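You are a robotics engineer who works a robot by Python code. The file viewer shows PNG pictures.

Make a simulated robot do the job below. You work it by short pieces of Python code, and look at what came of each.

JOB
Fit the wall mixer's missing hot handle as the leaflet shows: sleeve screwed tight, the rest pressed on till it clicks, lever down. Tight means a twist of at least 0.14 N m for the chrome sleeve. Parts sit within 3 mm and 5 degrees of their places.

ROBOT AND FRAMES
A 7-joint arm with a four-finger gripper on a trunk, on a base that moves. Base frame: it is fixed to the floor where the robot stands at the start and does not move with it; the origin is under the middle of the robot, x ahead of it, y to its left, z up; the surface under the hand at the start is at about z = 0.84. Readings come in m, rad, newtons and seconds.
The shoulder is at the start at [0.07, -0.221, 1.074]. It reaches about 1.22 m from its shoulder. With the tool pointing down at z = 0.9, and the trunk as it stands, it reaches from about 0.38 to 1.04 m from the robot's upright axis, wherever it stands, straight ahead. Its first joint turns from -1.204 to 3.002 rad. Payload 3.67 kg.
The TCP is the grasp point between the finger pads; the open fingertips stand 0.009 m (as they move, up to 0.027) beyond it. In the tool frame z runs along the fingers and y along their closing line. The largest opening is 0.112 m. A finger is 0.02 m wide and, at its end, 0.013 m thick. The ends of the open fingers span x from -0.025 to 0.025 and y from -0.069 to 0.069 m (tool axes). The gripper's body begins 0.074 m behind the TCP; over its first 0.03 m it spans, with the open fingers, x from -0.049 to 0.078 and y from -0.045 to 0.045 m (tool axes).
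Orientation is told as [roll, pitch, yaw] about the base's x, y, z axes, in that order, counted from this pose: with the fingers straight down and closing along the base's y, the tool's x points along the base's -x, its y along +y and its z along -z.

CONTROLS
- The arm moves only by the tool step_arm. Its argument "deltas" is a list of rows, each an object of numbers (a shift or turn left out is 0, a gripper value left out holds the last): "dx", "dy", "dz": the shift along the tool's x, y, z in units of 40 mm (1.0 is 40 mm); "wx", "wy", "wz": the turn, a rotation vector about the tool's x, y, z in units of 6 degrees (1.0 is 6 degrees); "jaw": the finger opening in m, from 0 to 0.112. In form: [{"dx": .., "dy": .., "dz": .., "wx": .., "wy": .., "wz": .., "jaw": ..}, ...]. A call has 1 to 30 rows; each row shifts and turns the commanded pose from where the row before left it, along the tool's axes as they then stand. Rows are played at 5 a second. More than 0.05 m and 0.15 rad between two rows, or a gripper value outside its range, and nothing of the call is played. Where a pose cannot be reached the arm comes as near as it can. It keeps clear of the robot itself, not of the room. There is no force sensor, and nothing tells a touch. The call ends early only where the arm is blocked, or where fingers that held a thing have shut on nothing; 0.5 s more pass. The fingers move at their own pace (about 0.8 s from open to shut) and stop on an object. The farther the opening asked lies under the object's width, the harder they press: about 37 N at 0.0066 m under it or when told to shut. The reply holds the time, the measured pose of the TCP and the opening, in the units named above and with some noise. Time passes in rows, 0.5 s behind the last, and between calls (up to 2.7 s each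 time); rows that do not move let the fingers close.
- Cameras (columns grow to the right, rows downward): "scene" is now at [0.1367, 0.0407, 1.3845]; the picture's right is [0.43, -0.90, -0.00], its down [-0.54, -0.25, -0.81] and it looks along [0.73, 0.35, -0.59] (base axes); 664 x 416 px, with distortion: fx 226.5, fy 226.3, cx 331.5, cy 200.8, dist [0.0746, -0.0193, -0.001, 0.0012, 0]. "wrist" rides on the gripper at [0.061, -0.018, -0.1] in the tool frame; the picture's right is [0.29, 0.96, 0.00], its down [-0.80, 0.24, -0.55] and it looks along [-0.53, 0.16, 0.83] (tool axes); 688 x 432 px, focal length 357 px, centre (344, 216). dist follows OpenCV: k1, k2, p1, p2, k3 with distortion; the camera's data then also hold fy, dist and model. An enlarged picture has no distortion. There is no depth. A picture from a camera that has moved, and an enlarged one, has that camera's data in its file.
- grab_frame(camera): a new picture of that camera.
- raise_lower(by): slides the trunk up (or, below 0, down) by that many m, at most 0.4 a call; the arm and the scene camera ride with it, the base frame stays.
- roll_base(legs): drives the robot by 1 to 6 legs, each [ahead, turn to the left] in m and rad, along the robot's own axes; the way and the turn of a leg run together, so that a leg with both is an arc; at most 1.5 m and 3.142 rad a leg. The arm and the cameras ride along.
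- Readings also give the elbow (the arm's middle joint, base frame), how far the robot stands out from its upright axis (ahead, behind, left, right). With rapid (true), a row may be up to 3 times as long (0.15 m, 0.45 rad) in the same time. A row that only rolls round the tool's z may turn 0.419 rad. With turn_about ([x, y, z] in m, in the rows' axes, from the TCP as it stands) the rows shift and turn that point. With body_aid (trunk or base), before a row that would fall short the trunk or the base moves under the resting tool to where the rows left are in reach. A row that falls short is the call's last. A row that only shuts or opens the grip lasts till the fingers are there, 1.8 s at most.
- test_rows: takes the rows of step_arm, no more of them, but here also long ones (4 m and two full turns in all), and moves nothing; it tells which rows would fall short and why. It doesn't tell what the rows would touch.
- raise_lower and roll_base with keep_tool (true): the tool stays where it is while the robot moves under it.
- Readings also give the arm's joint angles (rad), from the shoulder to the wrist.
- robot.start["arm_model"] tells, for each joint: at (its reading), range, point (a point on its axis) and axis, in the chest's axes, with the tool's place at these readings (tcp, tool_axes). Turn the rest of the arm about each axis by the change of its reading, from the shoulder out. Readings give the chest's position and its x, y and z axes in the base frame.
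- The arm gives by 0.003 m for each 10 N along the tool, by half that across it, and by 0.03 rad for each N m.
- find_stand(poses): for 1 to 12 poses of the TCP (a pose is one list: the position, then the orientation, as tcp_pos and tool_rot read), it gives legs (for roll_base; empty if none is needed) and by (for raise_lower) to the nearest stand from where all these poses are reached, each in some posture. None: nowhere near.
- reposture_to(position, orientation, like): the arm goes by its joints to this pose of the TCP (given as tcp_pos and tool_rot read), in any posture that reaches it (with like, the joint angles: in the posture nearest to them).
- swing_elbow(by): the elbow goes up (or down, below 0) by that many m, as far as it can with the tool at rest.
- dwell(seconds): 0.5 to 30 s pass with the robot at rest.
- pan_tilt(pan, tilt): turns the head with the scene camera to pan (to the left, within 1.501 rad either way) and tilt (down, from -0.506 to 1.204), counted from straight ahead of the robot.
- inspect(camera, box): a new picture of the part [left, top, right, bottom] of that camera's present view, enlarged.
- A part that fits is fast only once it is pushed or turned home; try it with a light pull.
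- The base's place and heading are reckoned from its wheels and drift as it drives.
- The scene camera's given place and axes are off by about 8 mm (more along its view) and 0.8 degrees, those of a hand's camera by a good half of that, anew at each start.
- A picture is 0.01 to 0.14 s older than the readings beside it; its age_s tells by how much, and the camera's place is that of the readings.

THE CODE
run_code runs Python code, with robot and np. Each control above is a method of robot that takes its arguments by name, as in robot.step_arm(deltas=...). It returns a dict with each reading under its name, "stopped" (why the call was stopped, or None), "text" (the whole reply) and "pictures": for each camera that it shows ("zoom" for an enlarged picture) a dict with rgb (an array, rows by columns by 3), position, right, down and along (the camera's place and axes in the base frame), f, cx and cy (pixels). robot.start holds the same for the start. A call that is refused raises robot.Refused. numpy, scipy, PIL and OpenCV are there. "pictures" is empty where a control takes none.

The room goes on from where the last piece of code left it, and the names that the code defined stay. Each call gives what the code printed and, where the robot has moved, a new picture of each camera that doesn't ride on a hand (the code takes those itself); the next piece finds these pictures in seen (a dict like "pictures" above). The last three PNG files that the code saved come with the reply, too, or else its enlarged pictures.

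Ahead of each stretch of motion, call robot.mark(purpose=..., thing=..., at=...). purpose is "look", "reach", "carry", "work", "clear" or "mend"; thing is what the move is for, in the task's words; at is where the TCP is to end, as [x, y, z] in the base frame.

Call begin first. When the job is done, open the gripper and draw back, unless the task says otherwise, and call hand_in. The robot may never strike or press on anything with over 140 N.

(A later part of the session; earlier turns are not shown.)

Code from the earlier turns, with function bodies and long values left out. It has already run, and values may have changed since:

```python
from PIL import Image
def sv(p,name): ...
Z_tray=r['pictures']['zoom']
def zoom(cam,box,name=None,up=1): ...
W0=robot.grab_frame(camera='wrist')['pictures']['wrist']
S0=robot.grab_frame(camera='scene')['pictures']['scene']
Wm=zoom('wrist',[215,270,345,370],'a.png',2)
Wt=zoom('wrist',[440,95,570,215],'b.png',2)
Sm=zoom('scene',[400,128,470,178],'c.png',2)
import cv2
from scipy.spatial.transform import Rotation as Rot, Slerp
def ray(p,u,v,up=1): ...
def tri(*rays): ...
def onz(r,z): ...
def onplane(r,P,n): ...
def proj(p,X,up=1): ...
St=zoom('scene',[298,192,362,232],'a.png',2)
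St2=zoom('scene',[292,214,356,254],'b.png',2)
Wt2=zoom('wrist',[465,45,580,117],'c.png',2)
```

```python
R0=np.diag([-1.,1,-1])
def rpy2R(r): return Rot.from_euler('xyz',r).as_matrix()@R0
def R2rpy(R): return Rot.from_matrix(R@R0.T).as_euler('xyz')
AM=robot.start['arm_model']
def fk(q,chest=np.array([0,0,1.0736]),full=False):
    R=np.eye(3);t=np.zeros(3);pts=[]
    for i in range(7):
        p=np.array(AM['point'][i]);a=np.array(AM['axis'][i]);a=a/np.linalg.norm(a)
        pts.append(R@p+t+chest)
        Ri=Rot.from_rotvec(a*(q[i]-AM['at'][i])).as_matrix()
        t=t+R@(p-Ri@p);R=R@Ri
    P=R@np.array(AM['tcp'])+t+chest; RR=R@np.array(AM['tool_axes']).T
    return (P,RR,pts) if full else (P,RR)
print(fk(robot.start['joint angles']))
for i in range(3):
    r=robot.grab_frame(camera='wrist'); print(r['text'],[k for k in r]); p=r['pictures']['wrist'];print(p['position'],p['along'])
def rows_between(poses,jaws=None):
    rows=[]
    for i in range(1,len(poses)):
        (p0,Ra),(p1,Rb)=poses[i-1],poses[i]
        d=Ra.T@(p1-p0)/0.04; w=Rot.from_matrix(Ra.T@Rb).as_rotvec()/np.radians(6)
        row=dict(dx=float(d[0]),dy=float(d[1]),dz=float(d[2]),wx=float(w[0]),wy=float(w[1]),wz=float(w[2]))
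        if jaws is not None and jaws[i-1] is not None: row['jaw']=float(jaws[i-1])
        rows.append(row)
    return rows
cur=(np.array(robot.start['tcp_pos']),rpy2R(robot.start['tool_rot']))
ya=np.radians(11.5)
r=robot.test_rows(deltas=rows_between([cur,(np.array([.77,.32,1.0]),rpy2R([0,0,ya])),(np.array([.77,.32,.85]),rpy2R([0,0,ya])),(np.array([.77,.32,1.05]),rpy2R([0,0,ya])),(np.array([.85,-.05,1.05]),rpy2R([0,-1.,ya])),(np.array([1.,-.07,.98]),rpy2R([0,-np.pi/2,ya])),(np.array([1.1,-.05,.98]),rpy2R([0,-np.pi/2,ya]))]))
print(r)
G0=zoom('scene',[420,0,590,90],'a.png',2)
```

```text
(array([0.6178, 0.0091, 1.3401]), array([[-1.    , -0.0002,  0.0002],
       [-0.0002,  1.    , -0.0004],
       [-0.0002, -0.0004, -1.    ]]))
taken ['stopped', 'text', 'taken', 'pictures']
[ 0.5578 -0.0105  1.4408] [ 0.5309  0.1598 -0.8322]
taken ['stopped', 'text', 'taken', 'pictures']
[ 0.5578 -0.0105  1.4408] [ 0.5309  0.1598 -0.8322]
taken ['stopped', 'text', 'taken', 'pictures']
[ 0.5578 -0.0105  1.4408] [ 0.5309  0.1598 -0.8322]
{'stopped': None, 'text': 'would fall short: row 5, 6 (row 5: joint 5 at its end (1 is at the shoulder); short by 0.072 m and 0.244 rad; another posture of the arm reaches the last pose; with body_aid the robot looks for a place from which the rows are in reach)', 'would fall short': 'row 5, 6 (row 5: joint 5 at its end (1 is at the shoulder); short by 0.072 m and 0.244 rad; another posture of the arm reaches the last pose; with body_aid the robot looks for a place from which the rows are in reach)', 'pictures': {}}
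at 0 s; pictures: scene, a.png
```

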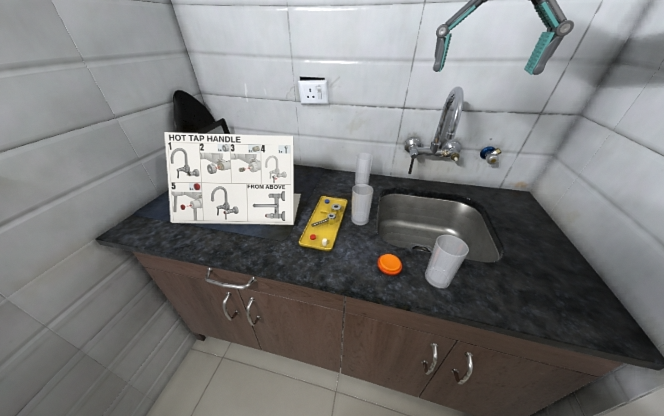

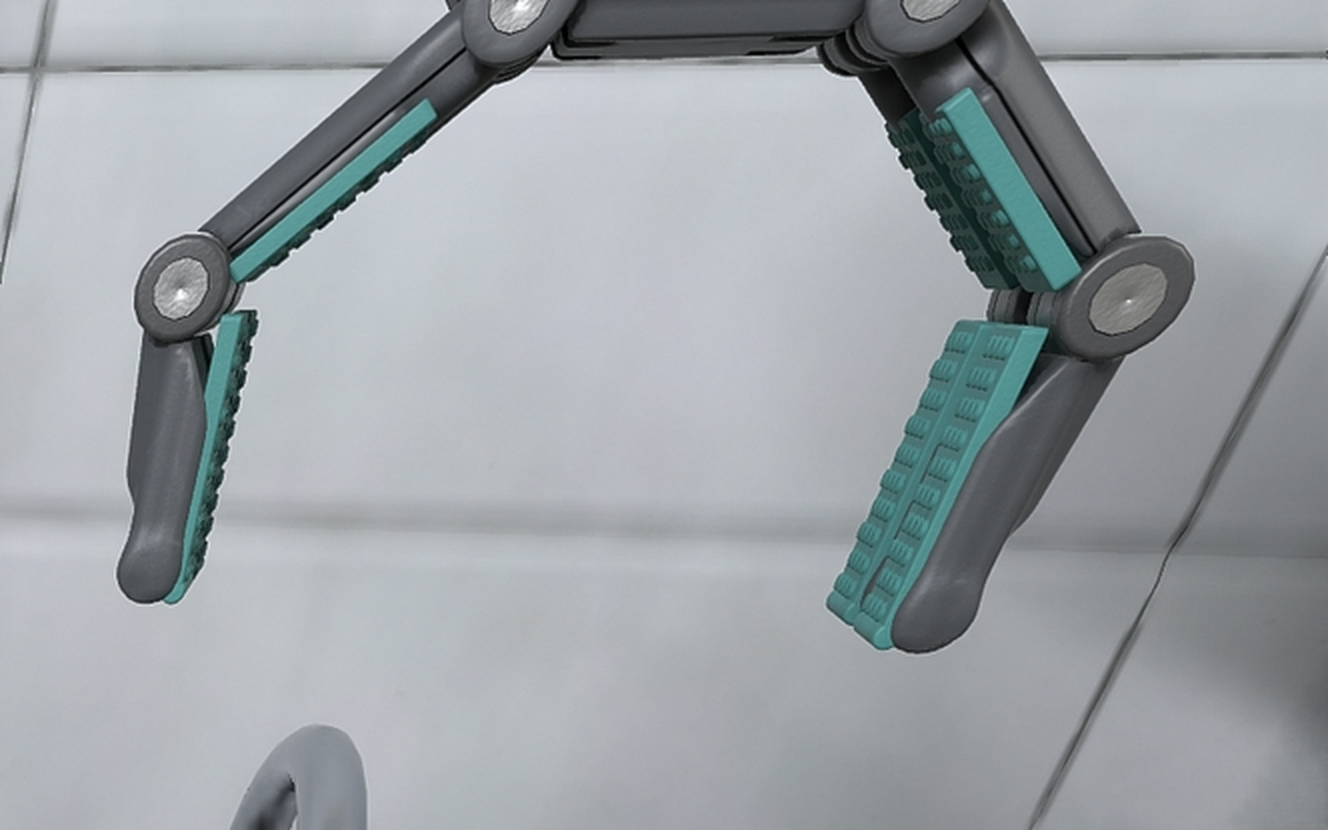

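```python
import time,pickle
def mosaic(cam='wrist',n=3):
    base=robot.grab_frame(camera=cam)['pictures'][cam]
    H,W=base['rgb'].shape[:2]
    out=np.zeros((H*n,W*n,3),np.uint8); F=base['f']*n; CX=base['cx']*n; CY=base['cy']*n; info=[]
    for j in range(n):
        for i in range(n):
            p=robot.inspect(camera=cam,box=[i*W/n,j*H/n,(i+1)*W/n,(j+1)*H/n])['pictures']['zoom']
            s=F/p['f']; info.append((p['f'],p['cx'],p['cy']))
            M=np.array([[s,0,CX-s*p['cx']+0.5*s-0.5],[0,s,CY-s*p['cy']+0.5*s-0.5]])
            w=cv2.warpAffine(p['rgb'],M,(W*n,H*n),flags=cv2.INTER_CUBIC,borderMode=cv2.BORDER_REPLICATE)
            m=cv2.warpAffine(np.ones(p['rgb'].shape[:2],np.uint8),M,(W*n,H*n),flags=cv2.INTER_NEAREST)>0
            m=cv2.dilate(m.astype(np.uint8),np.ones((3,3)))>0
            out[m]=w[m]
    d={k:np.array(p[k]) for k in('position','right','down','along')}; d.update(f=F,cx=CX,cy=CY,rgb=out,info=info)
    return d
t0=time.time()
MW=[mosaic('wrist',4)]; print(time.time()-t0,MW[0]['info'])
MS=[mosaic('scene',4)]; print(time.time()-t0,MS[0]['info'])
def crop(p,box,name,scale=1,marks=None):
    im=Image.fromarray(p['rgb']).crop(box)
    if scale!=1: im=im.resize((int(im.width*scale),int(im.height*scale)),Image.LANCZOS)
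    a=np.array(im)
    if marks is not None:
        for m in marks:
            u=((np.atleast_2d(m)-np.array(box[:2]))*scale-0.5)
            for x,y in u: cv2.circle(a,(int(round(x*16)),int(round(y*16))),16,(255,0,255),-1,cv2.LINE_AA,4)
    Image.fromarray(a).save(name)
    d={k:p[k] for k in('position','right','down','along')}; d.update(f=p['f']*scale,cx=(p['cx']-box[0])*scale,cy=(p['cy']-box[1])*scale,rgb=np.array(im))
    return d
FL0=crop(MW[0],(100,280,1100,1280),'a.png'); FR0=crop(MW[0],(1700,700,2700,1700),'b.png')
crop(MS[0],(0,0,2656,1664),'c.png',0.5);
```

```text
8.193809032440186 [(1428.4, 1376.0, 864.0), (1428.4, 688.0, 864.0), (1428.4, 0.0, 864.0), (1428.4, -688.0, 864.0), (1428.4, 1376.0, 432.0), (1428.4, 688.0, 432.0), (1428.4, 0.0, 432.0), (1428.4, -688.0, 432.0), (1428.4, 1376.0, 0.0), (1428.4, 688.0, 0.0), (1428.4, 0.0, 0.0), (1428.4, -688.0, 0.0), (1428.4, 1376.0, -432.0), (1428.4, 688.0, -432.0), (1428.4, 0.0, -432.0), (1428.4, -688.0, -432.0)]
16.566840410232544 [(949.2, 1315.0, 792.7), (941.3, 661.9, 800.0), (945.4, -1.4, 801.9), (949.2, -645.5, 790.4), (938.6, 1305.6, 385.5), (914.5, 655.3, 385.8), (914.5, 6.3, 385.8), (941.7, -641.1, 385.3), (939.3, 1307.2, -29.2), (916.7, 656.0, -28.9), (916.7, 5.7, -28.9), (943.2, -643.2, -29.4), (937.1, 1307.7, -433.3), (942.3, 662.2, -443.8), (945.6, -1.1, -445.3), (946.2, -647.0, -434.8)]
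at 0 s; pictures: a.png, b.png, c.png
```

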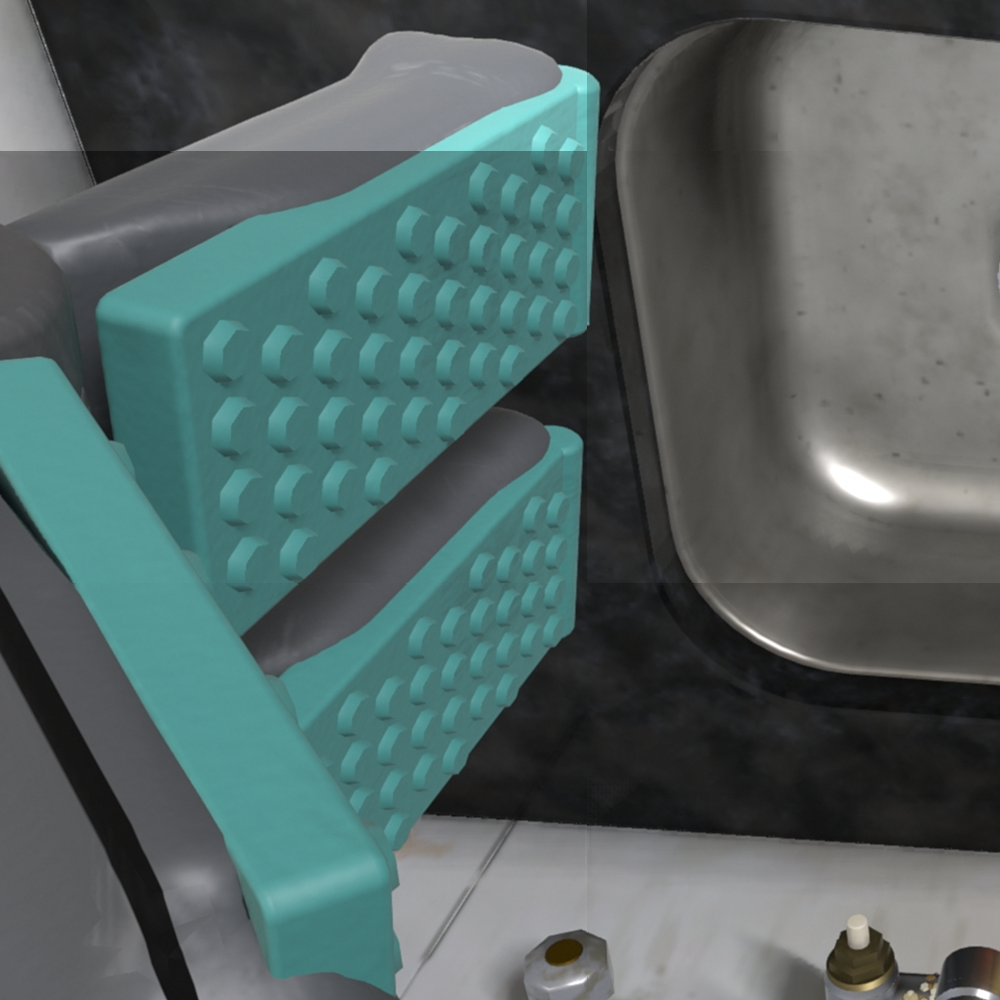

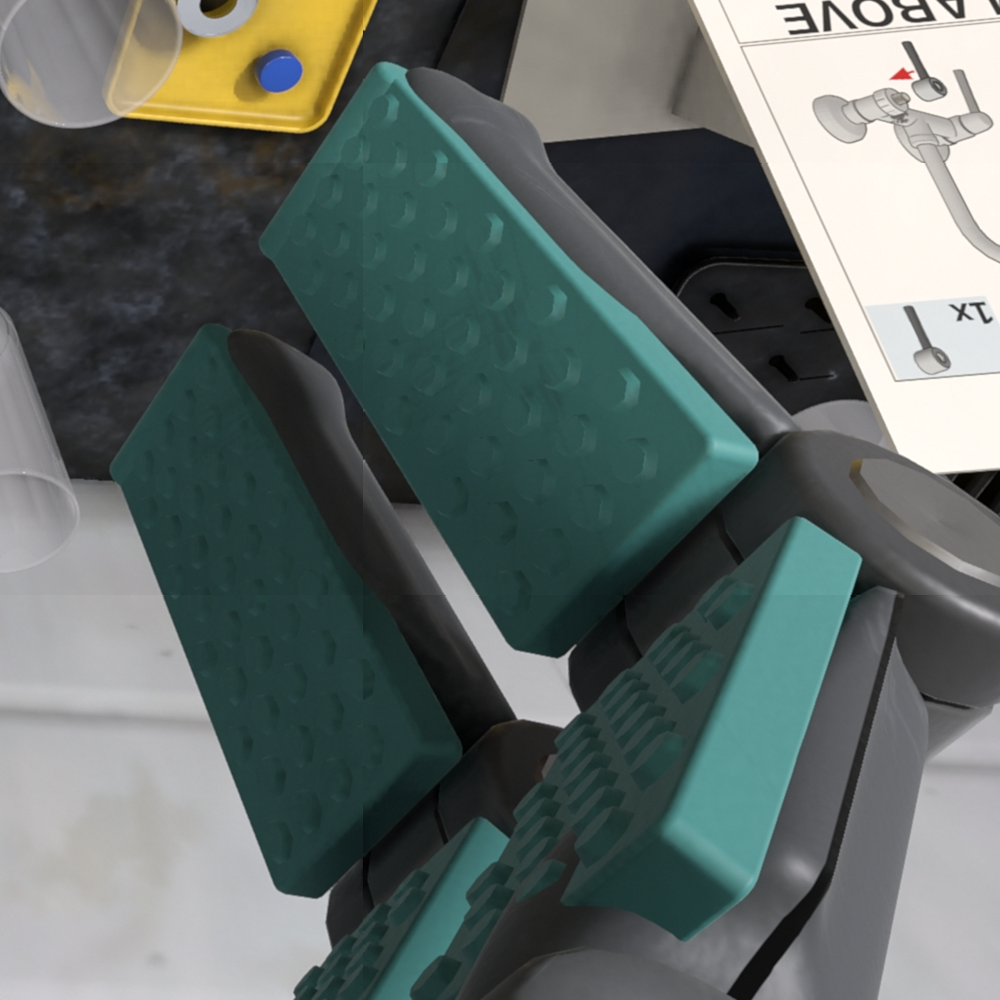

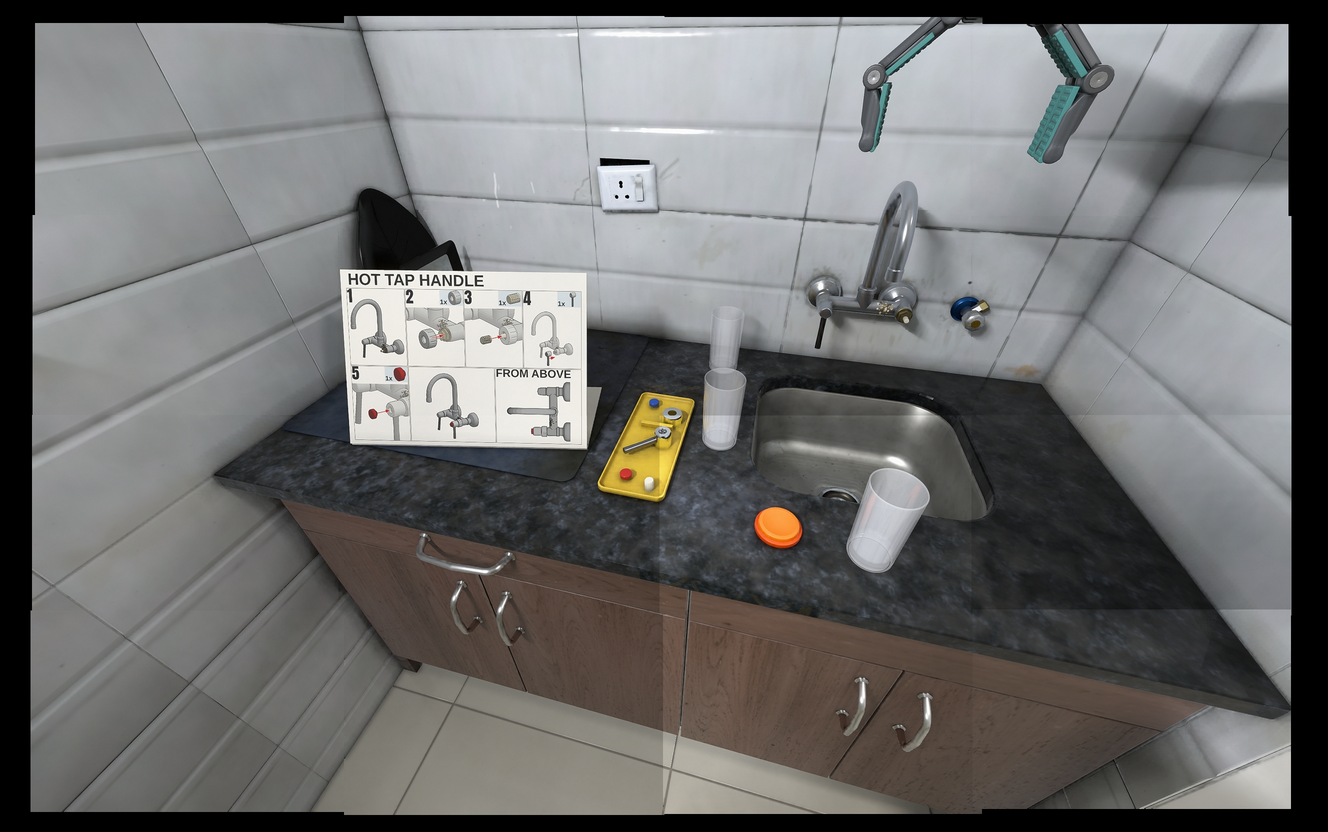

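```python
from scipy.interpolate import PchipInterpolator, CubicSpline
LOG=[]
CMD=[np.array([0.6177,0.0080,1.3404]),R0.copy()]; JAW=[0.112]
def plan(wps,start=None,vmax=0.04,wmax=0.12,n=None,nmin=2,ease=True,smooth=0.0):
    s0=start or CMD
    P=np.array([s0[0]]+[w[0] for w in wps]); Rs=Rot.from_matrix([s0[1]]+[w[1] for w in wps])
    seg=[max(np.linalg.norm(P[i+1]-P[i])/vmax,(Rs[i].inv()*Rs[i+1]).magnitude()/wmax,1e-3) for i in range(len(P)-1)]
    s=np.r_[0,np.cumsum(seg)]
    ss=np.linspace(0,s[-1],801)
    pp=np.stack([np.interp(ss,s,P[:,k]) for k in range(3)],1); rr=Slerp(s,Rs)(np.clip(ss,0,s[-1]))
    if smooth>0:
        from scipy.ndimage import uniform_filter1d
        k=int(min(smooth/s[-1],0.45)*800); 
        def sm(a):
            e=np.r_[2*a[0]-a[k:0:-1],a,2*a[-1]-a[-2:-k-2:-1]]
            return uniform_filter1d(e,2*k+1,axis=0)[k:-k]
        pp=sm(pp); q=rr.as_quat()
        for i in range(1,len(q)):
            if q[i]@q[i-1]<0:q[i]*=-1
        rr=Rot.from_quat(sm(q))
    d=np.maximum(np.linalg.norm(np.diff(pp,axis=0),axis=1)/vmax,(rr[:-1].inv()*rr[1:]).magnitude()/wmax)+1e-9
    L=np.r_[0,np.cumsum(d)]
    def prof(n):
        v=np.ones(n)
        if ease:
            for i,a in enumerate((.35,.75)):
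                if i<n: v[i]=min(v[i],a)
            for i,a in enumerate((.25,.55,.85)):
                if i<n: v[-1-i]=min(v[-1-i],a)
        return v
    if n is None:
        n=nmin
        while prof(n).sum()<L[-1]: n+=1
    v=prof(n); t=np.interp(np.r_[0,np.cumsum(v)]/v.sum()*L[-1],L,ss)
    sl=Slerp(ss,rr)
    return [(np.array([np.interp(x,ss,pp[:,k]) for k in range(3)]),sl(min(x,ss[-1])).as_matrix()) for x in t]
def show(r):
    P=np.array(r['tcp_pos']);R=rpy2R(r['tool_rot'])
    print('t',r['t'],'stopped',r['stopped'],'tcp',P,'rot',r['tool_rot'],'jaw',r['grip_width'],'\n q',r['joint angles'],'elbow',r['elbow'],'chest',r['chest position'],'base',r['robot x, y, heading'],'\n meas-cmd(tool,mm)',CMD[1].T@(P-CMD[0])*1000,'mrad',Rot.from_matrix(CMD[1].T@R).as_rotvec()*1000)
def play(poses,jaw=None,jaws=None,quiet=False):
    n=len(poses)-1
    if jaws is None and jaw is not None: jaws=list(np.linspace(JAW[0],jaw,n+1)[1:])
    rows=rows_between(poses,jaws)
    for k in range(0,n,30):
        r=robot.step_arm(deltas=rows[k:k+30])
        e=poses[min(k+30,n)]; CMD[0]=e[0].copy();CMD[1]=e[1].copy()
        for row in rows[k:k+30]:
            if 'jaw' in row: JAW[0]=row['jaw']
        LOG.append(dict(r={a:b for a,b in r.items() if a!='pictures'},cmd=(CMD[0].copy(),CMD[1].copy())))
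        if not quiet or r['stopped']: show(r)
        if r['stopped']: print(r['text']); break
    return r
def test(poses):
    if len(poses)>31: poses=[poses[i] for i in np.unique(np.linspace(0,len(poses)-1,31).round().astype(int))]
    return robot.test_rows(deltas=rows_between(poses))['text']
def snap(n=4,name='w.png'):
    m=mosaic('wrist',n); m['cmd']=(CMD[0].copy(),CMD[1].copy()); m['read']=LOG[-1]['r']; MW.append(m)
    crop(m,(0,0,688*n,432*n),name,2/n); print('view',len(MW)-1,m['position']); return m
MW[0]['cmd']=(CMD[0].copy(),CMD[1].copy()); MW[0]['read']={a:b for a,b in robot.start.items() if a!='pictures'}
tgt=np.array([0.768,0.320,1.03])
ps=plan([(np.array([0.76,0.30,1.15]),rpy2R([0,0,ya*.9])),(tgt,rpy2R([0,0,ya]))],smooth=3)
print(len(ps),test(ps))
robot.mark(purpose='reach',thing='chrome sleeve',at=[0.775,0.322,0.86])
n=len(ps)-1
r=play(ps,jaws=[max(0.058,0.112-0.009*(i+1)) for i in range(n)]); print(r['text'],list(r['pictures']))
m=snap()
```

```text
16 every row is in reach
t 3.5 stopped None tcp [0.7685 0.3207 1.0312] rot [-0.003, -0.001, 0.202] jaw 0.0581 
 q [2.251, -0.312, 0.808, 1.052, -0.468, -1.274, 0.702] elbow [0.4628, -0.0368, 1.3628] chest [0.0003, 0.0, 1.0748] base [0.0016, -0.001, 0.001] 
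 meas-cmd(tool,mm) [-0.6295  0.5863 -1.2   ] mrad [ 2.9994 -1.0019 -1.2856]
t: 3.5
tcp_pos: [0.7685, 0.3207, 1.0312]
tool_rot: [-0.003, -0.001, 0.202]
grip_width: 0.0581
joint angles: [2.251, -0.312, 0.808, 1.052, -0.468, -1.274, 0.702]
elbow: [0.4628, -0.0368, 1.3628]
joints allow a turn about the tool's z of: [0.0, -4.014]
trunk travel left (down, up): [-0.522, 0.318]
robot x, y, heading: [0.0016, -0.001, 0.001]
stands out: [0.83, 0.28, 0.384, 0.306]
chest position: [0.0003, 0.0, 1.0748]
chest axes: [[1.0, 0.0, 0.0], [0.0, 1.0, -0.0002], [0.0, 0.0002, 1.0]]
head pan, tilt: [0.443, 0.635] []
view 1 [0.7124 0.2904 1.1296]
at 4 s; pictures: scene, w.png
```

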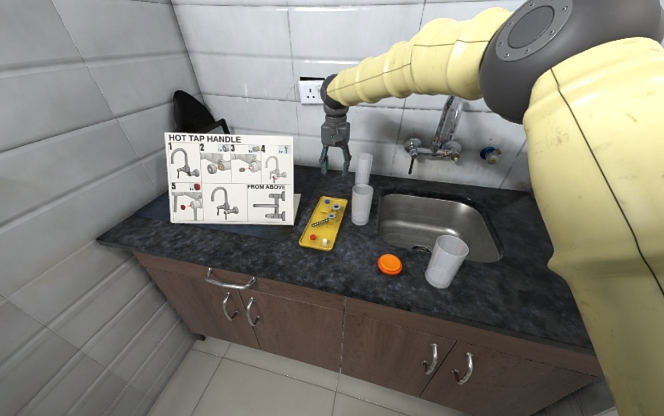

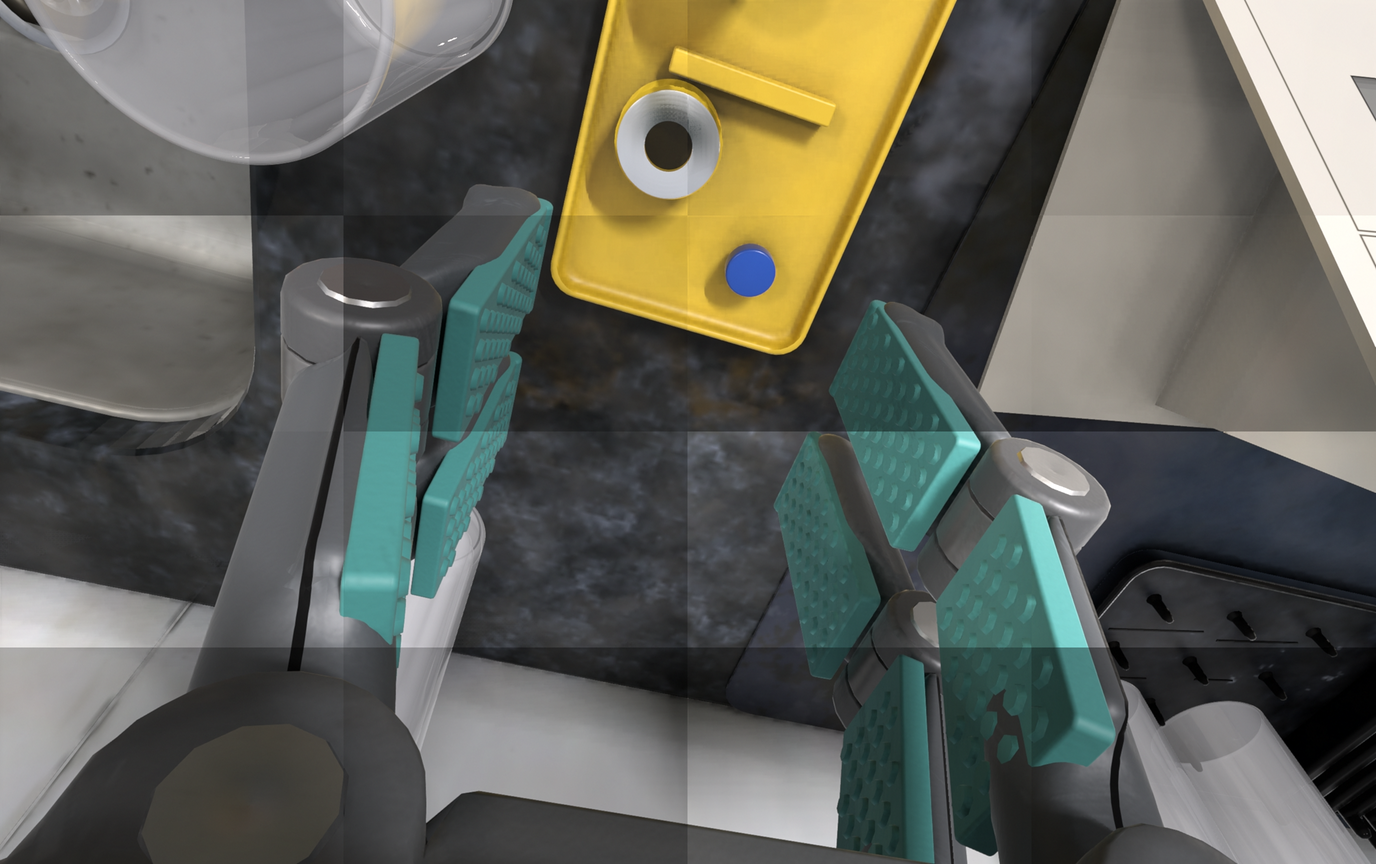

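```python
def camR(p):
    M=np.stack([p['right'],p['down'],p['along']],1); u,_,vt=np.linalg.svd(M); return u@vt
for m in MW:
    for nm,(P,R) in (('cmd',m['cmd']),('read',(np.array(m['read']['tcp_pos']),rpy2R(m['read']['tool_rot'])))):
        print(nm,R.T@(m['position']-P),(R.T@camR(m)).T.ravel())
def gray(p):
    if 'g' not in p:
        g=np.log(cv2.cvtColor(p['rgb'],cv2.COLOR_RGB2GRAY).astype(np.float32)+8); p['g']=g
    return p['g']
CAL={'w':np.zeros(6),'s':np.zeros(6)}
def cor(p,kind='w',c=None):
    c=CAL[kind] if c is None else c
    R=camR(p); R2=R@Rot.from_rotvec(c[3:6]).as_matrix()
    d=dict(p); d.update(position=np.array(p['position'])+R@c[:3],right=R2[:,0],down=R2[:,1],along=R2[:,2]); return d
def ortho(p,O,ex,ey,nx,ny,res,key='g'):
    X=O+np.arange(nx)[None,:,None]*res*ex+np.arange(ny)[:,None,None]*res*ey
    uv=(proj(p,X)-0.5).astype(np.float32); z=(X-p['position'])@p['along']; uv[z<0.02]=-100
    g=p[key]
    if key=='g':
        sc=res*p['f']/np.median(z[z>0.02]); 
        if sc>1: g=cv2.GaussianBlur(g,(0,0),0.45*sc)
    im=cv2.remap(g,uv[...,0],uv[...,1],cv2.INTER_LINEAR,borderValue=0)
    ok=(uv[...,0]>3)&(uv[...,1]>3)&(uv[...,0]<g.shape[1]-4)&(uv[...,1]<g.shape[0]-4)
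    return im,ok
for m in MW+MS: gray(m)
O=np.array([0.5,-0.1,0.82]);ex=np.array([1.,0,0]);ey=np.array([0,1.,0])
ims=[ortho(p,O,ex,ey,700,600,0.001,'rgb')[0] for p in (MW[0],MW[1],MS[0])]
Image.fromarray(np.clip(np.hstack(ims)*1.6,0,255).astype(np.uint8)).save('a.png')
```

```text
cmd [ 0.0599 -0.0185 -0.1004] [ 0.2893  0.9572  0.0008 -0.7965  0.2412 -0.5545 -0.5309  0.1598  0.8322]
read [ 0.0596 -0.0178 -0.1005] [ 0.2893  0.9572 -0.0005 -0.797   0.2406 -0.5539 -0.5301  0.1606  0.8326]
cmd [ 0.0604 -0.0179 -0.0996] [ 0.2873  0.9578  0.0047 -0.7957  0.2414 -0.5555 -0.5332  0.1559  0.8315]
read [ 0.0609 -0.0187 -0.0984] [ 0.2861  0.9582  0.0015 -0.7966  0.2387 -0.5555 -0.5326  0.1577  0.8315]
at 4 s; pictures: none, as the robot has not moved
```

View /workdir/runs/start0/a.png

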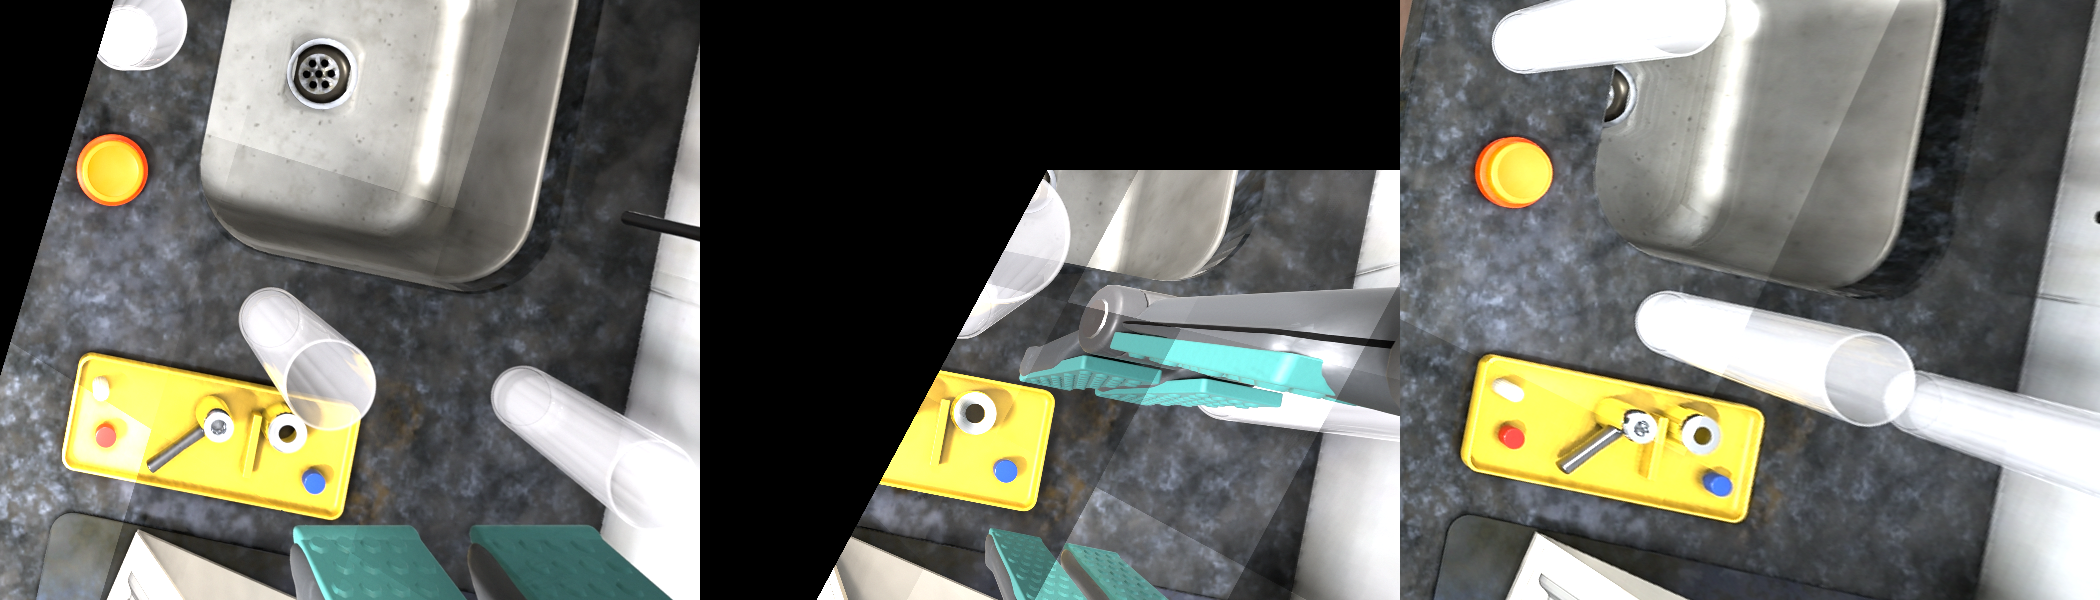

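```python
from scipy.optimize import least_squares
def deseam(p,n=4):
    rgb=p['rgb'].astype(np.float32); H,W=rgb.shape[:2]; h,w=H//n,W//n
    g=np.log(rgb.mean(2)+1); A=[];b=[]
    for j in range(n):
        for i in range(n):
            if i<n-1:
                a=np.zeros(n*n);a[j*n+i]=1;a[j*n+i+1]=-1;A.append(a);b.append(np.median(g[j*h:(j+1)*h,(i+1)*w+1]-g[j*h:(j+1)*h,(i+1)*w-3]))
            if j<n-1:
                a=np.zeros(n*n);a[j*n+i]=1;a[(j+1)*n+i]=-1;A.append(a);b.append(np.median(g[(j+1)*h+1,i*w:(i+1)*w]-g[(j+1)*h-3,i*w:(i+1)*w]))
    A.append(np.ones(n*n));b.append(0); o=np.linalg.lstsq(np.array(A),np.array(b),rcond=None)[0]
    for j in range(n):
        for i in range(n): rgb[max(j*h-1,0):(j+1)*h-(1 if j<n-1 else 0),max(i*w-1,0):(i+1)*w-(1 if i<n-1 else 0)]*=np.exp(o[j*n+i])
    p['rgb']=np.clip(rgb,0,255).astype(np.uint8); p.pop('g',None); gray(p)
for m in MW: deseam(m)
_snap=snap
def snap(n=4,name='w.png'):
    m=mosaic('wrist',n); deseam(m,n); m['cmd']=(CMD[0].copy(),CMD[1].copy()); m['read']=LOG[-1]['r']; MW.append(m)
    crop(m,(0,0,688*n,432*n),name,2/n); print('view',len(MW)-1,m['position']); return m
def match_plane(pa,pb,O,ex,ey,nx,ny,res,half=20,search=20,step=20,thr=0.75,sig=(1.0,7)):
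    (A,oa),(B,ob)=ortho(pa,O,ex,ey,nx,ny,res),ortho(pb,O,ex,ey,nx,ny,res)
    hp=lambda I:cv2.GaussianBlur(I,(0,0),sig[0])-cv2.GaussianBlur(I,(0,0),sig[1])
    A=hp(A);B=hp(B); out=[]; e=half+search
    for y in range(e,ny-e-1,step):
        for x in range(e,nx-e-1,step):
            if not(oa[y-half:y+half+1,x-half:x+half+1].all() and ob[y-half:y+half+1,x-half:x+half+1].all()): continue
            T=A[y-half:y+half+1,x-half:x+half+1]
            gy,gx=np.gradient(T); ev=np.linalg.eigvalsh([[np.mean(gx*gx),np.mean(gx*gy)],[np.mean(gx*gy),np.mean(gy*gy)]])
            if ev[0]<0.3*ev[1] or T.std()>0.15 or T.std()<0.004: continue
            C=cv2.matchTemplate(B[y-e:y+e+1,x-e:x+e+1],T,cv2.TM_CCOEFF_NORMED); _,mx,_,(i,j)=cv2.minMaxLoc(C)
            if mx<thr or i in(0,2*search) or j in(0,2*search): continue
            Hh=np.array([[C[j,i+1]-2*C[j,i]+C[j,i-1],(C[j+1,i+1]+C[j-1,i-1]-C[j+1,i-1]-C[j-1,i+1])/4],[0,C[j+1,i]-2*C[j,i]+C[j-1,i]]]);Hh[1,0]=Hh[0,1]
            dd=-np.linalg.solve(Hh,[(C[j,i+1]-C[j,i-1])/2,(C[j+1,i]-C[j-1,i])/2])
            if abs(dd).max()>1: continue
            dx=i+dd[0]-search;dy=j+dd[1]-search
            Xa=O+x*res*ex+y*res*ey; Xb=Xa+dx*res*ex+dy*res*ey
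            out.append(np.r_[proj(pa,Xa),proj(pb,Xb),x,y,dx,dy,mx])
    out=np.array(out)
    if len(out)>=8:
        Hm,inl=cv2.findHomography(out[:,4:6],out[:,4:6]+out[:,6:8],cv2.RANSAC,0.7); out=out[inl.ravel()>0]
    return out
MT={}
V=lambda k:(MW if k[0]=='w' else MS)[k[1]]
O=np.array([0.45,-0.35,0.83])
for a,b in [(('w',0),('w',1)),(('w',0),('s',0)),(('w',1),('s',0))]:
    o=match_plane(V(a),V(b),O,ex,ey,800,900,0.001); MT[(a,b,'c')]=o; print(a,b,len(o),o[:,6:].mean(0),o[:,6:].std(0))
```

```text
('w', 0) ('w', 1) 41 [-2.2532 -4.3171  0.9314] [1.5284 2.5076 0.074 ]
('w', 0) ('s', 0) 159 [-13.2792   5.1937   0.939 ] [3.5087 2.8887 0.0609]
('w', 1) ('s', 0) 61 [-14.6871   7.4115   0.94  ] [2.4553 2.9297 0.0495]
at 4 s; pictures: none, as the robot has not moved
```

```python
G1=zoom('scene',[300,125,372,180],'c.png',2)
FL1=crop(MW[1],(500,100,1500,1250),'a.png'); FR1=crop(MW[1],(1400,450,2400,1450),'b.png')
print(G1['position'],G1['along'],MS[0]['position'],MS[0]['along'])
```

```text
[0.1366 0.0413 1.3852] [ 0.7276  0.3449 -0.593 ] [0.1367 0.0407 1.3845] [ 0.7275  0.3451 -0.593 ]
at 4 s; pictures: c.png, a.png, b.png
```

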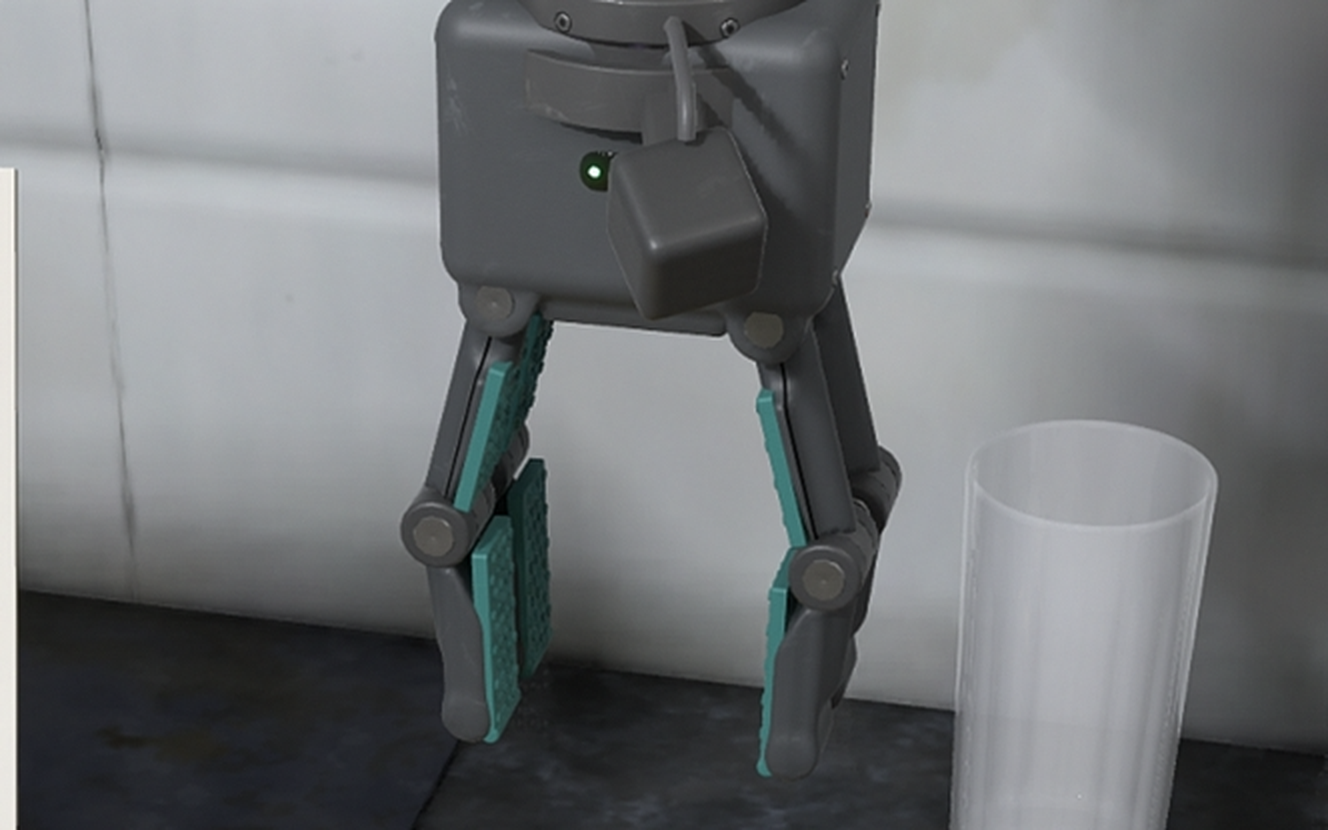

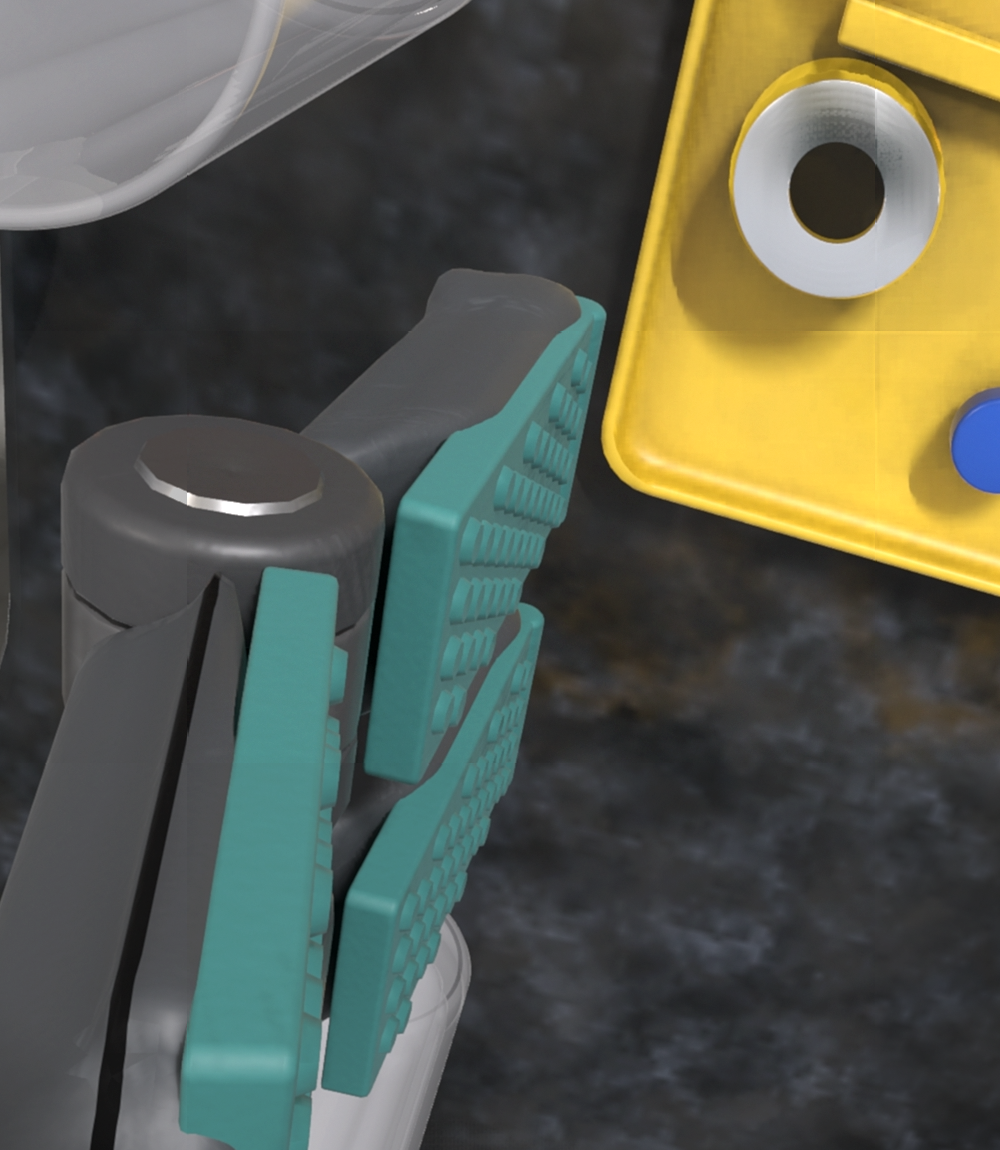

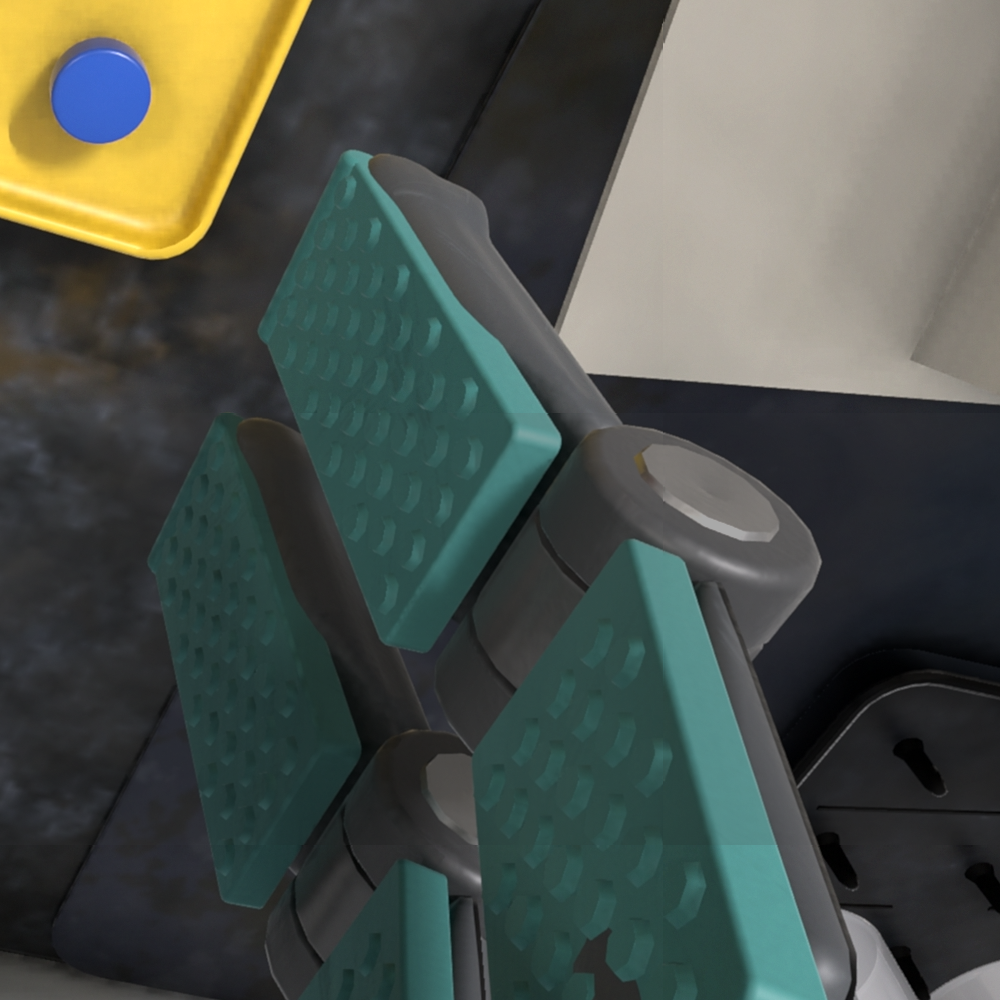

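```python
az=np.radians(16.7);tl=np.radians(33.7)
NR=np.stack([[np.sin(az),np.cos(az),0],[-np.cos(tl)*np.cos(az),np.cos(tl)*np.sin(az),-np.sin(tl)],[-np.sin(tl)*np.cos(az),np.sin(tl)*np.sin(az),np.cos(tl)]],1); NP=np.array([0.0607,-0.0182,-0.1])
def nrm(p,u,v,up=1): return np.array([(u/up-p['cx'])/p['f'],(v/up-p['cy'])/p['f']])
G1['read']=MW[1]['read']; MS.append(G1)
# finger observations: (view key, tool view idx, param name, x-spec, ysign, normalized uv, sigma)
FO=[]
xs=['o+','i+','i-','o-']
for (p,vi,nm,sg,pts) in [(FL0,0,'t0',-1,[(597,84),(587,327),(582,441),(574,628)]),(FR0,0,'t0',1,[(378,64),(260,243),(207,325),(110,468)]),
   (FL0,0,'h0',-1,[(185,325)]),(FR0,0,'h0',1,[(712,440),(507,642),(411,752),(278,890)]),
   (FL1,1,'t1',-1,[(603,311),(565,520),(543,618),(513,778)]),(FR1,1,'t1',1,[(346,152),(259,333),(222,415),(149,563)]),
   (FL1,1,'h1',-1,[(457,520),(418,779),(394,904),(368,1094)]),(FR1,1,'h1',1,[(513,428),(382,642),(320,742),(222,898)])]:
    for x,q in zip(xs,pts): FO.append((('w',vi),vi,nm,x,sg,nrm(p,*q),4/1428))
FO+=[(('w',1),1,'k1','k+',-1,nrm(FL1,231,462),3/1428),(('w',1),1,'k1','k+',1,nrm(FR1,711,490),3/1428),
     (('s',1),1,'k1','k+',-1,nrm(G1,823,579,2),.0004),(('s',1),1,'k1','k+',1,nrm(G1,432,536,2),.0004),
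     (('w',1),1,'b','b+',-1,nrm(MW[1],494,1622),8/1428),(('s',1),1,'b','b+',-1,nrm(G1,763,329,2),.0004),(('s',1),1,'b','b+',1,nrm(G1,495,303,2),.0004),
     (('s',0),0,'k0','k+',-1,nrm(G0,1128,300,2),.0008),(('s',0),0,'k0','k+',1,nrm(G0,181,290,2),.0008),(('s',0),0,'b','b+',1,nrm(G0,517,9,2),.002)]
PO={'stem':[(('w',0),nrm(Wm,336,263,2)),(('s',0),nrm(Sm,1010,527,2))],
    'sleeve':[(('w',0),nrm(Wt,504,578,2)),(('s',0),nrm(St,791,300,2)),(('w',1),nrm(FL1,837,192,1))],
    'blue':[(('w',0),nrm(Wt,617,708,2)),(('s',0),nrm(St,603,180,2)),(('w',1),nrm(FR1,101,96,1))],
    'red':[(('w',0),nrm(Wt2,837,453,2)),(('s',0),nrm(St2,432,464,2))],
    'white':[(('w',0),nrm(Wt2,577,329,2)),(('s',0),nrm(St2,677,538,2))],
    'hub':[(('w',0),nrm(Wt,615,340,2)),(('s',0),nrm(St,692,490,2))]}
PAR={'M':np.zeros(6),'N':np.zeros(6),'S':np.zeros(6),'zc':np.array([0.83]),'wall':np.array([1.15,ya]),'x_o':np.array([.0245]),'x_i':np.array([.0055]),'x_k':np.array([.026]),'x_b':np.array([.03]),
     't0':np.array([.056,.009]),'h0':np.array([.056,-.03]),'t1':np.array([.029,.024]),'h1':np.array([.03,-.018]),'k1':np.array([.04,-.025]),'k0':np.array([.067,-.04]),'b':np.array([.027,-.075])}
for k,v in dict(stem=[1.09,-.05,.98],sleeve=[.78,.32,.85],blue=[.81,.38,.84],red=[.6,.33,.84],white=[.6,.28,.85],hub=[.71,.31,.86]).items(): PAR['P'+k]=np.array(v)
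SIG=dict(rp=.0005,rr=.0012,cp=.0005,cr=.001)
def rv(w): return cv2.Rodrigues(np.asarray(w,float))[0]
def lg(R): return cv2.Rodrigues(R)[0].ravel() if np.trace(R)<2.99 else np.array([R[2,1]-R[1,2],R[0,2]-R[2,0],R[1,0]-R[0,1]])/2
def tool0(i):
    m=MW[i]
    if 'T0' not in m: m['T0']=(np.array(m['read']['tcp_pos']),rpy2R(m['read']['tool_rot'])); m['R']=camR(m)
    return m['T0']
def toolp(i,P=None):
    P=P or PAR; t,R=tool0(i); c=P.get('T%d'%i,np.zeros(6)); return t+c[:3],R@rv(c[3:])
def campose(k,P=None):
    P=P or PAR
    if k[0]=='w':
        t,R=toolp(k[1],P); return t+R@(NP+P['M'][:3]),R@NR@rv(P['M'][3:])
    m=MS[k[1]]
    if 'R' not in m: m['R']=camR(m)
    c=P['S']+P.get('U%d'%k[1],np.zeros(6)); return m['position']+m['R']@c[:3],m['R']@rv(c[3:])
def C(k,p=None):
    o,R=campose(k); d=dict(V(k) if p is None else p); d.update(position=o,right=R[:,0],down=R[:,1],along=R[:,2]); return d
EXTRA=[]
def resid(P,detail=False):
    out={}
    cp={('w',i):campose(('w',i),P) for i in range(len(MW))}; cp.update({('s',i):campose(('s',i),P) for i in range(len(MS))})
    tp={i:toolp(i,P) for i in range(len(MW))}
    def pj(k,X):
        o,R=cp[k]; d=(X-o)@R; return d[...,:2]/d[...,2:]
    out['prior']=np.r_[P['M']/np.r_[[.004]*3,[.007]*3],P['N']/np.r_[[.0003]*3,[.002]*3],P['S']/np.r_[.007,.007,.012,[.012]*3],(P['x_o']-.0247)/.0004,(P['x_o']-P['x_i']-.0195)/.0005,(P['t0']-[.0565,.0085])/[.0005,.0006],(P['t0'][0]-P['t1'][0]-.027)/.0003]
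    for i in range(len(MW)):
        c=P['T%d'%i];t,R=tp[i];m=MW[i]
        out['T%d'%i]=np.r_[c[:3]/SIG['rp'],c[3:]/SIG['rr'],(t+R@(NP+P['N'][:3])-m['position'])/SIG['cp'],lg(m['R'].T@R@NR@rv(P['N'][3:]))/SIG['cr']]
    for i in range(len(MS)): out['U%d'%i]=P['U%d'%i]/np.r_[[.0005]*3,[.0004]*3]
    out['F']=np.concatenate([(pj(k,tp[vi][0]+tp[vi][1]@np.array([P['x_'+x[0]][0]*(1 if x[1]=='+' else -1),sg*P[nm][0],P[nm][1]]))-uv)/s for k,vi,nm,x,sg,uv,s in FO])
    for nm,ob in PO.items(): out['P'+nm]=np.concatenate([(pj(k,P['P'+nm])-uv)/.0007 for k,uv in ob])
    for (a,b,pl),o in MT.items():
        if len(o)<6: continue
        A,B=V(a),V(b); d=np.c_[(o[:,0]-A['cx'])/A['f'],(o[:,1]-A['cy'])/A['f'],np.ones(len(o))]@cp[a][1].T
        n,dd=(np.array([0,0,1.]),P['zc'][0]) if pl=='c' else (np.array([np.cos(P['wall'][1]),np.sin(P['wall'][1]),0]),P['wall'][0])
        X=cp[a][0]+d*((dd-cp[a][0]@n)/(d@n))[:,None]
        d2=np.c_[(o[:,2]-B['cx'])/B['f'],(o[:,3]-B['cy'])/B['f'],np.ones(len(o))]@cp[b][1].T
        X2=cp[b][0]+d2*((dd-cp[b][0]@n)/(d2@n))[:,None]
        s=np.hypot(np.linalg.norm(X-cp[a][0],axis=1)/A['f'],np.linalg.norm(X-cp[b][0],axis=1)/B['f'])*0.35*max(1,np.sqrt(len(o)/40))
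        out[(a,b,pl)]=((X-X2)/s[:,None]).ravel()
    for j,f in enumerate(EXTRA): out['E%d'%j]=f(P,cp,tp,pj)
    return out if detail else np.concatenate(list(out.values()))
def solve(verbose=True,nfev=25):
    global PAR,SD
    for i in range(len(MW)): PAR.setdefault('T%d'%i,np.zeros(6))
    for i in range(len(MS)): PAR.setdefault('U%d'%i,np.zeros(6))
    ks=list(PAR); ix=np.cumsum([0]+[len(PAR[k]) for k in ks])
    un=lambda x:{k:x[ix[i]:ix[i+1]] for i,k in enumerate(ks)}
    s=least_squares(lambda x:resid(un(x)),np.concatenate([PAR[k] for k in ks]),loss='soft_l1',f_scale=2,x_scale=1e-3,max_nfev=nfev)
    PAR=un(s.x); SD=un(np.sqrt(np.abs(np.diag(np.linalg.pinv(s.jac.T@s.jac)))))
    if verbose:
        for k in ks:
            if k[0] not in 'TU': print(k,np.round(PAR[k]*1000,1),'+-',np.round(SD[k]*1000,1))
        print({k:round(float(np.sqrt(np.mean(v**2))),2) for k,v in resid(PAR,True).items()})
solve(nfev=80)
```

```text
M [ 3.   0.2  3.6  6.4  7.1 -3.7] +- [0.4 0.1 0.8 1.2 1.  1. ]
N [-0.1  0.   0.1  0.1 -0.6 -0.4] +- [0.3 0.3 0.3 1.  1.  1. ]
S [ 0.9 -3.4  3.3  0.4  6.6 -1.1] +- [0.9 0.9 1.1 0.6 1.1 0.9]
zc [838.3] +- [1.1]
wall [1164.2  198.2] +- [0. 0.]
x_o [24.7] +- [0.2]
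x_i [5.3] +- [0.1]
x_k [26.5] +- [0.4]
x_b [24.8] +- [0.9]
t0 [56.2  8.4] +- [0.3 0.6]
h0 [ 57.4 -35.8] +- [0.3 0.7]
t1 [29.3 24.2] +- [0.2 0.7]
h1 [ 31.  -19.4] +- [0.2 0.7]
k1 [ 42.2 -24.1] +- [0.2 0.8]
k0 [ 69.2 -39.6] +- [0.2 0.9]
b [ 28.1 -77.5] +- [0.2 0.9]
Pstem [1048.3  -46.  1000.3] +- [2.  0.7 1.7]
Psleeve [760.1 310.1 862.3] +- [0.6 0.5 1.3]
Pblue [788.5 361.8 854. ] +- [0.6 0.6 1.5]
Pred [592.5 317.8 854.4] +- [0.6 0.7 1.5]
Pwhite [588.6 273.  861.7] +- [0.6 0.7 1.4]
Phub [694.1 299.1 871.7] +- [0.8 0.8 1.5]
{'prior': 0.47, 'T0': 0.74, 'T1': 0.77, 'U0': 0.28, 'U1': 0.29, 'F': 0.64, 'Pstem': 0.15, 'Psleeve': 0.36, 'Pblue': 0.52, 'Pred': 0.2, 'Pwhite': 0.0, 'Phub': 0.35, (('w', 0), ('w', 1), 'c'): 0.65, (('w', 0), ('s', 0), 'c'): 0.16, (('w', 1), ('s', 0), 'c'): 0.29}
at 4 s; pictures: none, as the robot has not moved
```

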